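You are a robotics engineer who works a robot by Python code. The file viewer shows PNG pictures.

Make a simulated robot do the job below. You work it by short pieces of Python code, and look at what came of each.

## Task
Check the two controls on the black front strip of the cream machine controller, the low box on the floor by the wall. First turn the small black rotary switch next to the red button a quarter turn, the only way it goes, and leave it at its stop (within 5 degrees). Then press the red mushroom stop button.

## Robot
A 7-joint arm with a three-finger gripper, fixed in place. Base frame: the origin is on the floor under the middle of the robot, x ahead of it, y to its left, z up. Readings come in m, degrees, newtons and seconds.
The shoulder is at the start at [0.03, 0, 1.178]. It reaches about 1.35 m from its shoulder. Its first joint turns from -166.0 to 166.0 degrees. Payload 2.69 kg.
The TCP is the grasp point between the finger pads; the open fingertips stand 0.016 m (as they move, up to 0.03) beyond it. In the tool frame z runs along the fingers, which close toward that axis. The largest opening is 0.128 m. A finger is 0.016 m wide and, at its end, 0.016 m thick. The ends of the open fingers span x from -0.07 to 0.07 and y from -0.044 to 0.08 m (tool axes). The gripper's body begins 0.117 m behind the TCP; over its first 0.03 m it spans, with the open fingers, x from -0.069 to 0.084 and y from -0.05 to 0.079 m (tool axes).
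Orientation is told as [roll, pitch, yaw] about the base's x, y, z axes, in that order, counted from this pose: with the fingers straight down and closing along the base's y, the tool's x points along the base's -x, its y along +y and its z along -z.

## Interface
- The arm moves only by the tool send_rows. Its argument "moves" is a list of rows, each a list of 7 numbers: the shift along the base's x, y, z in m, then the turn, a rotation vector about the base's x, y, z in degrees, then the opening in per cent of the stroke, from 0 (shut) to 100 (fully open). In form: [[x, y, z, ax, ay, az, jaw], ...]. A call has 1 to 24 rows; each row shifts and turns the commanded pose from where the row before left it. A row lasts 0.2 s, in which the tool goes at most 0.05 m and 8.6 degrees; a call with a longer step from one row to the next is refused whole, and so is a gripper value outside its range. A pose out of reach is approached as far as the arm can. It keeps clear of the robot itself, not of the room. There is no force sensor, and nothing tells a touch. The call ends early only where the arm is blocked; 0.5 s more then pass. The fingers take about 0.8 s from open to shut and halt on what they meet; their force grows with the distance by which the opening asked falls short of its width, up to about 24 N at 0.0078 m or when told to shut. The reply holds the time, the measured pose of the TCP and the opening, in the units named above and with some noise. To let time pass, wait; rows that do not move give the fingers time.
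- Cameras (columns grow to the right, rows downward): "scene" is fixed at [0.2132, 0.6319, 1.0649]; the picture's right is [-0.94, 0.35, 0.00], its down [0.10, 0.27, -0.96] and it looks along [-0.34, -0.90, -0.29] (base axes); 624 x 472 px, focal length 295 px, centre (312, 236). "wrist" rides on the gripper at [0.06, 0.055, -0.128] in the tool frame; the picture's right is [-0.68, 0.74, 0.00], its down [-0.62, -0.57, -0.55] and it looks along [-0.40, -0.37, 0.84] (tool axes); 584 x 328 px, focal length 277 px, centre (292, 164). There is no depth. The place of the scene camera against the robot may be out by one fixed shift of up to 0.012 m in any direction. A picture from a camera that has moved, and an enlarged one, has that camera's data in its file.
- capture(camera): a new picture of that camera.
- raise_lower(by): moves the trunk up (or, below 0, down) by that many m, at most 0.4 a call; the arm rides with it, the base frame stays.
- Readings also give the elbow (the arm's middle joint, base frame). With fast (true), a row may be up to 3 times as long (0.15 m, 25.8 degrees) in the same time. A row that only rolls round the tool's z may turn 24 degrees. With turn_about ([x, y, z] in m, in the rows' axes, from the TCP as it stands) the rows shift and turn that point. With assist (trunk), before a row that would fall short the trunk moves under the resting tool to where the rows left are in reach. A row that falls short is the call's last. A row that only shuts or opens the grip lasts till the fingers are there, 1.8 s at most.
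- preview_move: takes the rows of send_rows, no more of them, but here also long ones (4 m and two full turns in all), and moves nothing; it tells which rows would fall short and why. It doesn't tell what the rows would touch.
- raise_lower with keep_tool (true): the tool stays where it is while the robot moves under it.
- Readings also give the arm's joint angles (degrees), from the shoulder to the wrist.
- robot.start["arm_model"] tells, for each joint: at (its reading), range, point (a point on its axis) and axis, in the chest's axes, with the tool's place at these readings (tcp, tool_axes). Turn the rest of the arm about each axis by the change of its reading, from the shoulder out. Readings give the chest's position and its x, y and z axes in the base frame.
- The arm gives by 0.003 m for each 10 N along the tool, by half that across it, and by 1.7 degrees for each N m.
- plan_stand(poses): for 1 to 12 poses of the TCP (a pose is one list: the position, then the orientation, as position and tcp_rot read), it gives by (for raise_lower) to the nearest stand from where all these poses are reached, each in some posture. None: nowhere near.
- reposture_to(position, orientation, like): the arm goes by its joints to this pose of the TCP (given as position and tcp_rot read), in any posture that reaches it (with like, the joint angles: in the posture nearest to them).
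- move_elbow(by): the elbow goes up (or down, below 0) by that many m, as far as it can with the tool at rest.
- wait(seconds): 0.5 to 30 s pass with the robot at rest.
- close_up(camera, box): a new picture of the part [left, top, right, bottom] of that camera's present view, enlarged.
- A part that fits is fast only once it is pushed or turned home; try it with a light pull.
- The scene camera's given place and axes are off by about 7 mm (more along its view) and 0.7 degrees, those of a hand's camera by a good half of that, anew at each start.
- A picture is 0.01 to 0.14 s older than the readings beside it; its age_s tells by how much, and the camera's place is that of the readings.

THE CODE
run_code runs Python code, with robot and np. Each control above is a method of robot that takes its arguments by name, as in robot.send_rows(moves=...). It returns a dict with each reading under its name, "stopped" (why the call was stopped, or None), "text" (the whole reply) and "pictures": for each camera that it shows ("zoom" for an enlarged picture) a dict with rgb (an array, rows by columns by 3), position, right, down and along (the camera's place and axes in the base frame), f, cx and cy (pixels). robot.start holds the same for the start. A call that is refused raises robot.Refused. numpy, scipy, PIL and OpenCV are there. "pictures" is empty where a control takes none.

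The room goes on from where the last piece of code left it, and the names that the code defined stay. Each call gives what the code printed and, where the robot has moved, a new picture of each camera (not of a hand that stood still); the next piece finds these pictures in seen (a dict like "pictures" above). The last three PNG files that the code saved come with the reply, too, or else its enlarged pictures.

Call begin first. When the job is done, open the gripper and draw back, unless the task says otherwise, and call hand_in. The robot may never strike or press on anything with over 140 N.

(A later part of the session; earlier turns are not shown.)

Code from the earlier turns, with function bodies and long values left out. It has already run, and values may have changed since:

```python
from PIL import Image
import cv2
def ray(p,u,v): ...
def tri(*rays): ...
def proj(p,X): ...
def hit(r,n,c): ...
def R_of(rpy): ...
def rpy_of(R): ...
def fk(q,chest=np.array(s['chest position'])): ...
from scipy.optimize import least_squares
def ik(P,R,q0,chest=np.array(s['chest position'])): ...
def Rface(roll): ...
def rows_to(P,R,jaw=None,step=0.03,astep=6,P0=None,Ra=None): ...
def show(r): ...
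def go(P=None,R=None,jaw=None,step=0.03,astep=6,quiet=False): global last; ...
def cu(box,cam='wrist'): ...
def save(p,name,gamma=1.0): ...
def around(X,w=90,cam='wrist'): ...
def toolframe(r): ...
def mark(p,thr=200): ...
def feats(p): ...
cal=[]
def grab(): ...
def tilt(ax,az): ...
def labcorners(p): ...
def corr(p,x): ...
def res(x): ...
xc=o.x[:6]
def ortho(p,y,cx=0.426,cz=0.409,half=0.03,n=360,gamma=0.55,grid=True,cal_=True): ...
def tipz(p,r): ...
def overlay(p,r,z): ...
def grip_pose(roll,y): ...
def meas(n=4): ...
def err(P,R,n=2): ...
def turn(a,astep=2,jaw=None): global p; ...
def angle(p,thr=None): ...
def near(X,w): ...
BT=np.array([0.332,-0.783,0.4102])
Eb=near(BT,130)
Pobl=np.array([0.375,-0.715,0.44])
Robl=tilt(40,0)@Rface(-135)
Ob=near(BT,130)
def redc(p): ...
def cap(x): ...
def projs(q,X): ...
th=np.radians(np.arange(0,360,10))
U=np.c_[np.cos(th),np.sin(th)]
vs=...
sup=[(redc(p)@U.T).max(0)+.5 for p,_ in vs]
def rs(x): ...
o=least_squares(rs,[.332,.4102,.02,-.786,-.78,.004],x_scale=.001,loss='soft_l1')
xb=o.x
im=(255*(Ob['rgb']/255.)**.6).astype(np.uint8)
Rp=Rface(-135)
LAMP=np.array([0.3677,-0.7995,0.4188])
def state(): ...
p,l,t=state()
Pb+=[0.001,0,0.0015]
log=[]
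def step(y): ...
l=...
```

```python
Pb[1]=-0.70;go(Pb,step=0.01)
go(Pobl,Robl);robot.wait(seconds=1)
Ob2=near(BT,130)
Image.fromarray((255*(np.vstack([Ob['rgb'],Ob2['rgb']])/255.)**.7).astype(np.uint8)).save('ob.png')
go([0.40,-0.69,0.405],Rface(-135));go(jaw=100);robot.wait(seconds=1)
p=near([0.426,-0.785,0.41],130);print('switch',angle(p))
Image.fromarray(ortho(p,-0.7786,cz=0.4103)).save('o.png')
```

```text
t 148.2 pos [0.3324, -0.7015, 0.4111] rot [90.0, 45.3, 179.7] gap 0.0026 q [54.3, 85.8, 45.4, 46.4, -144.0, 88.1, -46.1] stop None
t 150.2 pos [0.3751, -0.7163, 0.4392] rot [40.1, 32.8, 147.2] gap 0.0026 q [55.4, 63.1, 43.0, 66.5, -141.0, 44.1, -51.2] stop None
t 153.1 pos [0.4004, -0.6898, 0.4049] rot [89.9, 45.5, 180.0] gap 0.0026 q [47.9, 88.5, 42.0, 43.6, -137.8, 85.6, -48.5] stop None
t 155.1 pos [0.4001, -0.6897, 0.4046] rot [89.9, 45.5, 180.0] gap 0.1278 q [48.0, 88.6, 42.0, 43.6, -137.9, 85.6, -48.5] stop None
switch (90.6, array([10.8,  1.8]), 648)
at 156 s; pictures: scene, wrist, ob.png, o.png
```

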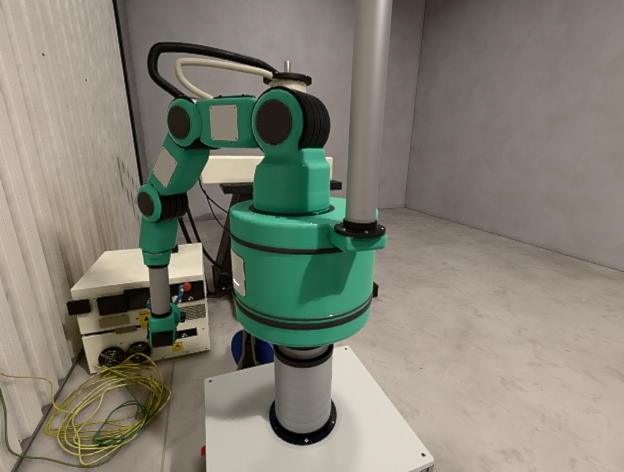

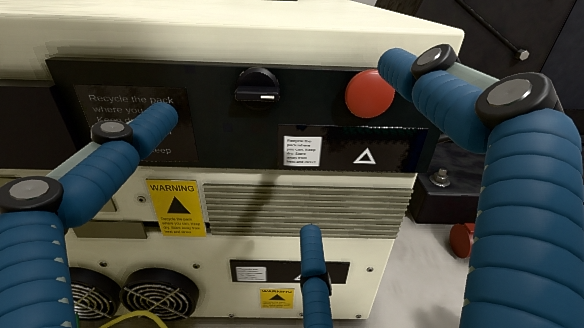

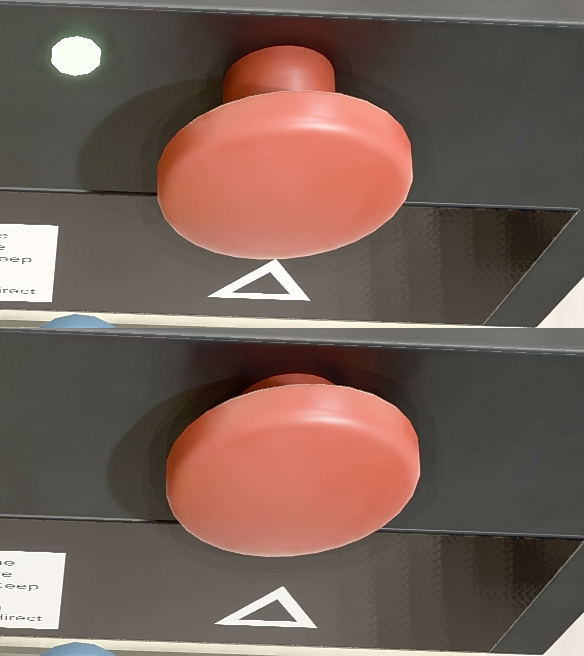

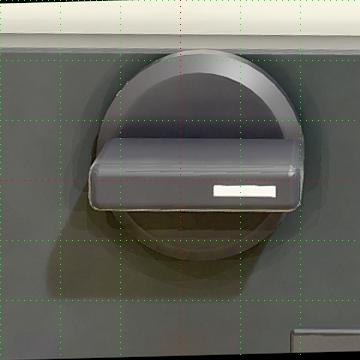

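```python
Pe=np.array([0.50,-0.55,0.60]);Re=tilt(45,0)@Rface(-135)
print(robot.preview_move(moves=rows_to(Pe,Re))['text'])
go(Pe,Re);robot.wait(seconds=2)
robot.close_up(camera='scene',box=[60,230,230,380]);z=robot.close_up(camera='scene',box=[140,270,210,320])
```

```text
every row is in reach
t 158.5 pos [0.4984, -0.5512, 0.6014] rot [35.3, 30.1, 144.3] gap 0.1278 q [36.9, 41.7, 43.8, 85.3, -118.2, 40.2, -56.3] stop None
at 161 s; pictures: scene, wrist, 240_zoom.png, 241_zoom.png
```

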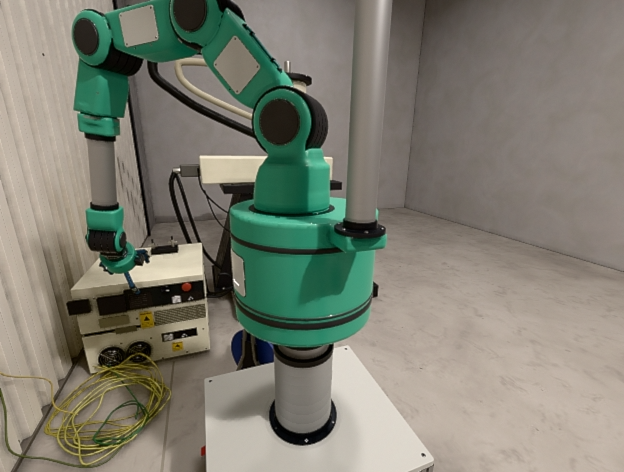

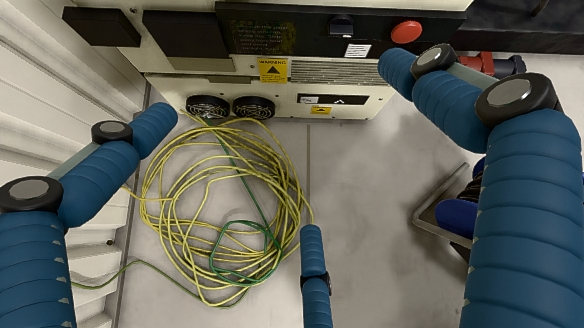

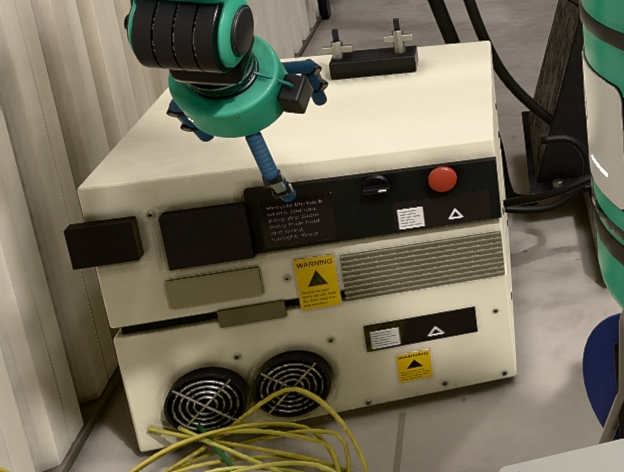

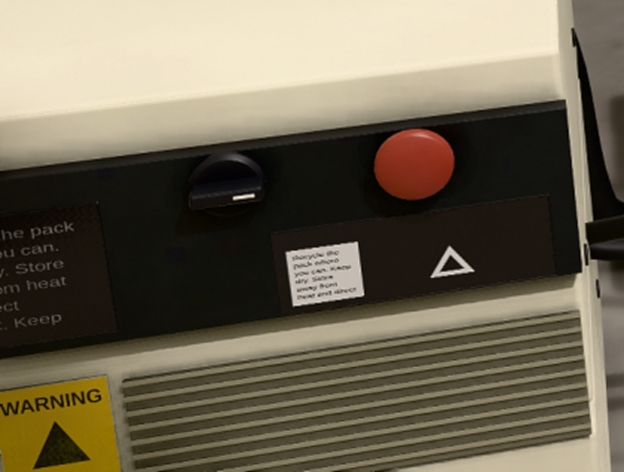

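Request:
hand_in()

```text
Handed in.
```

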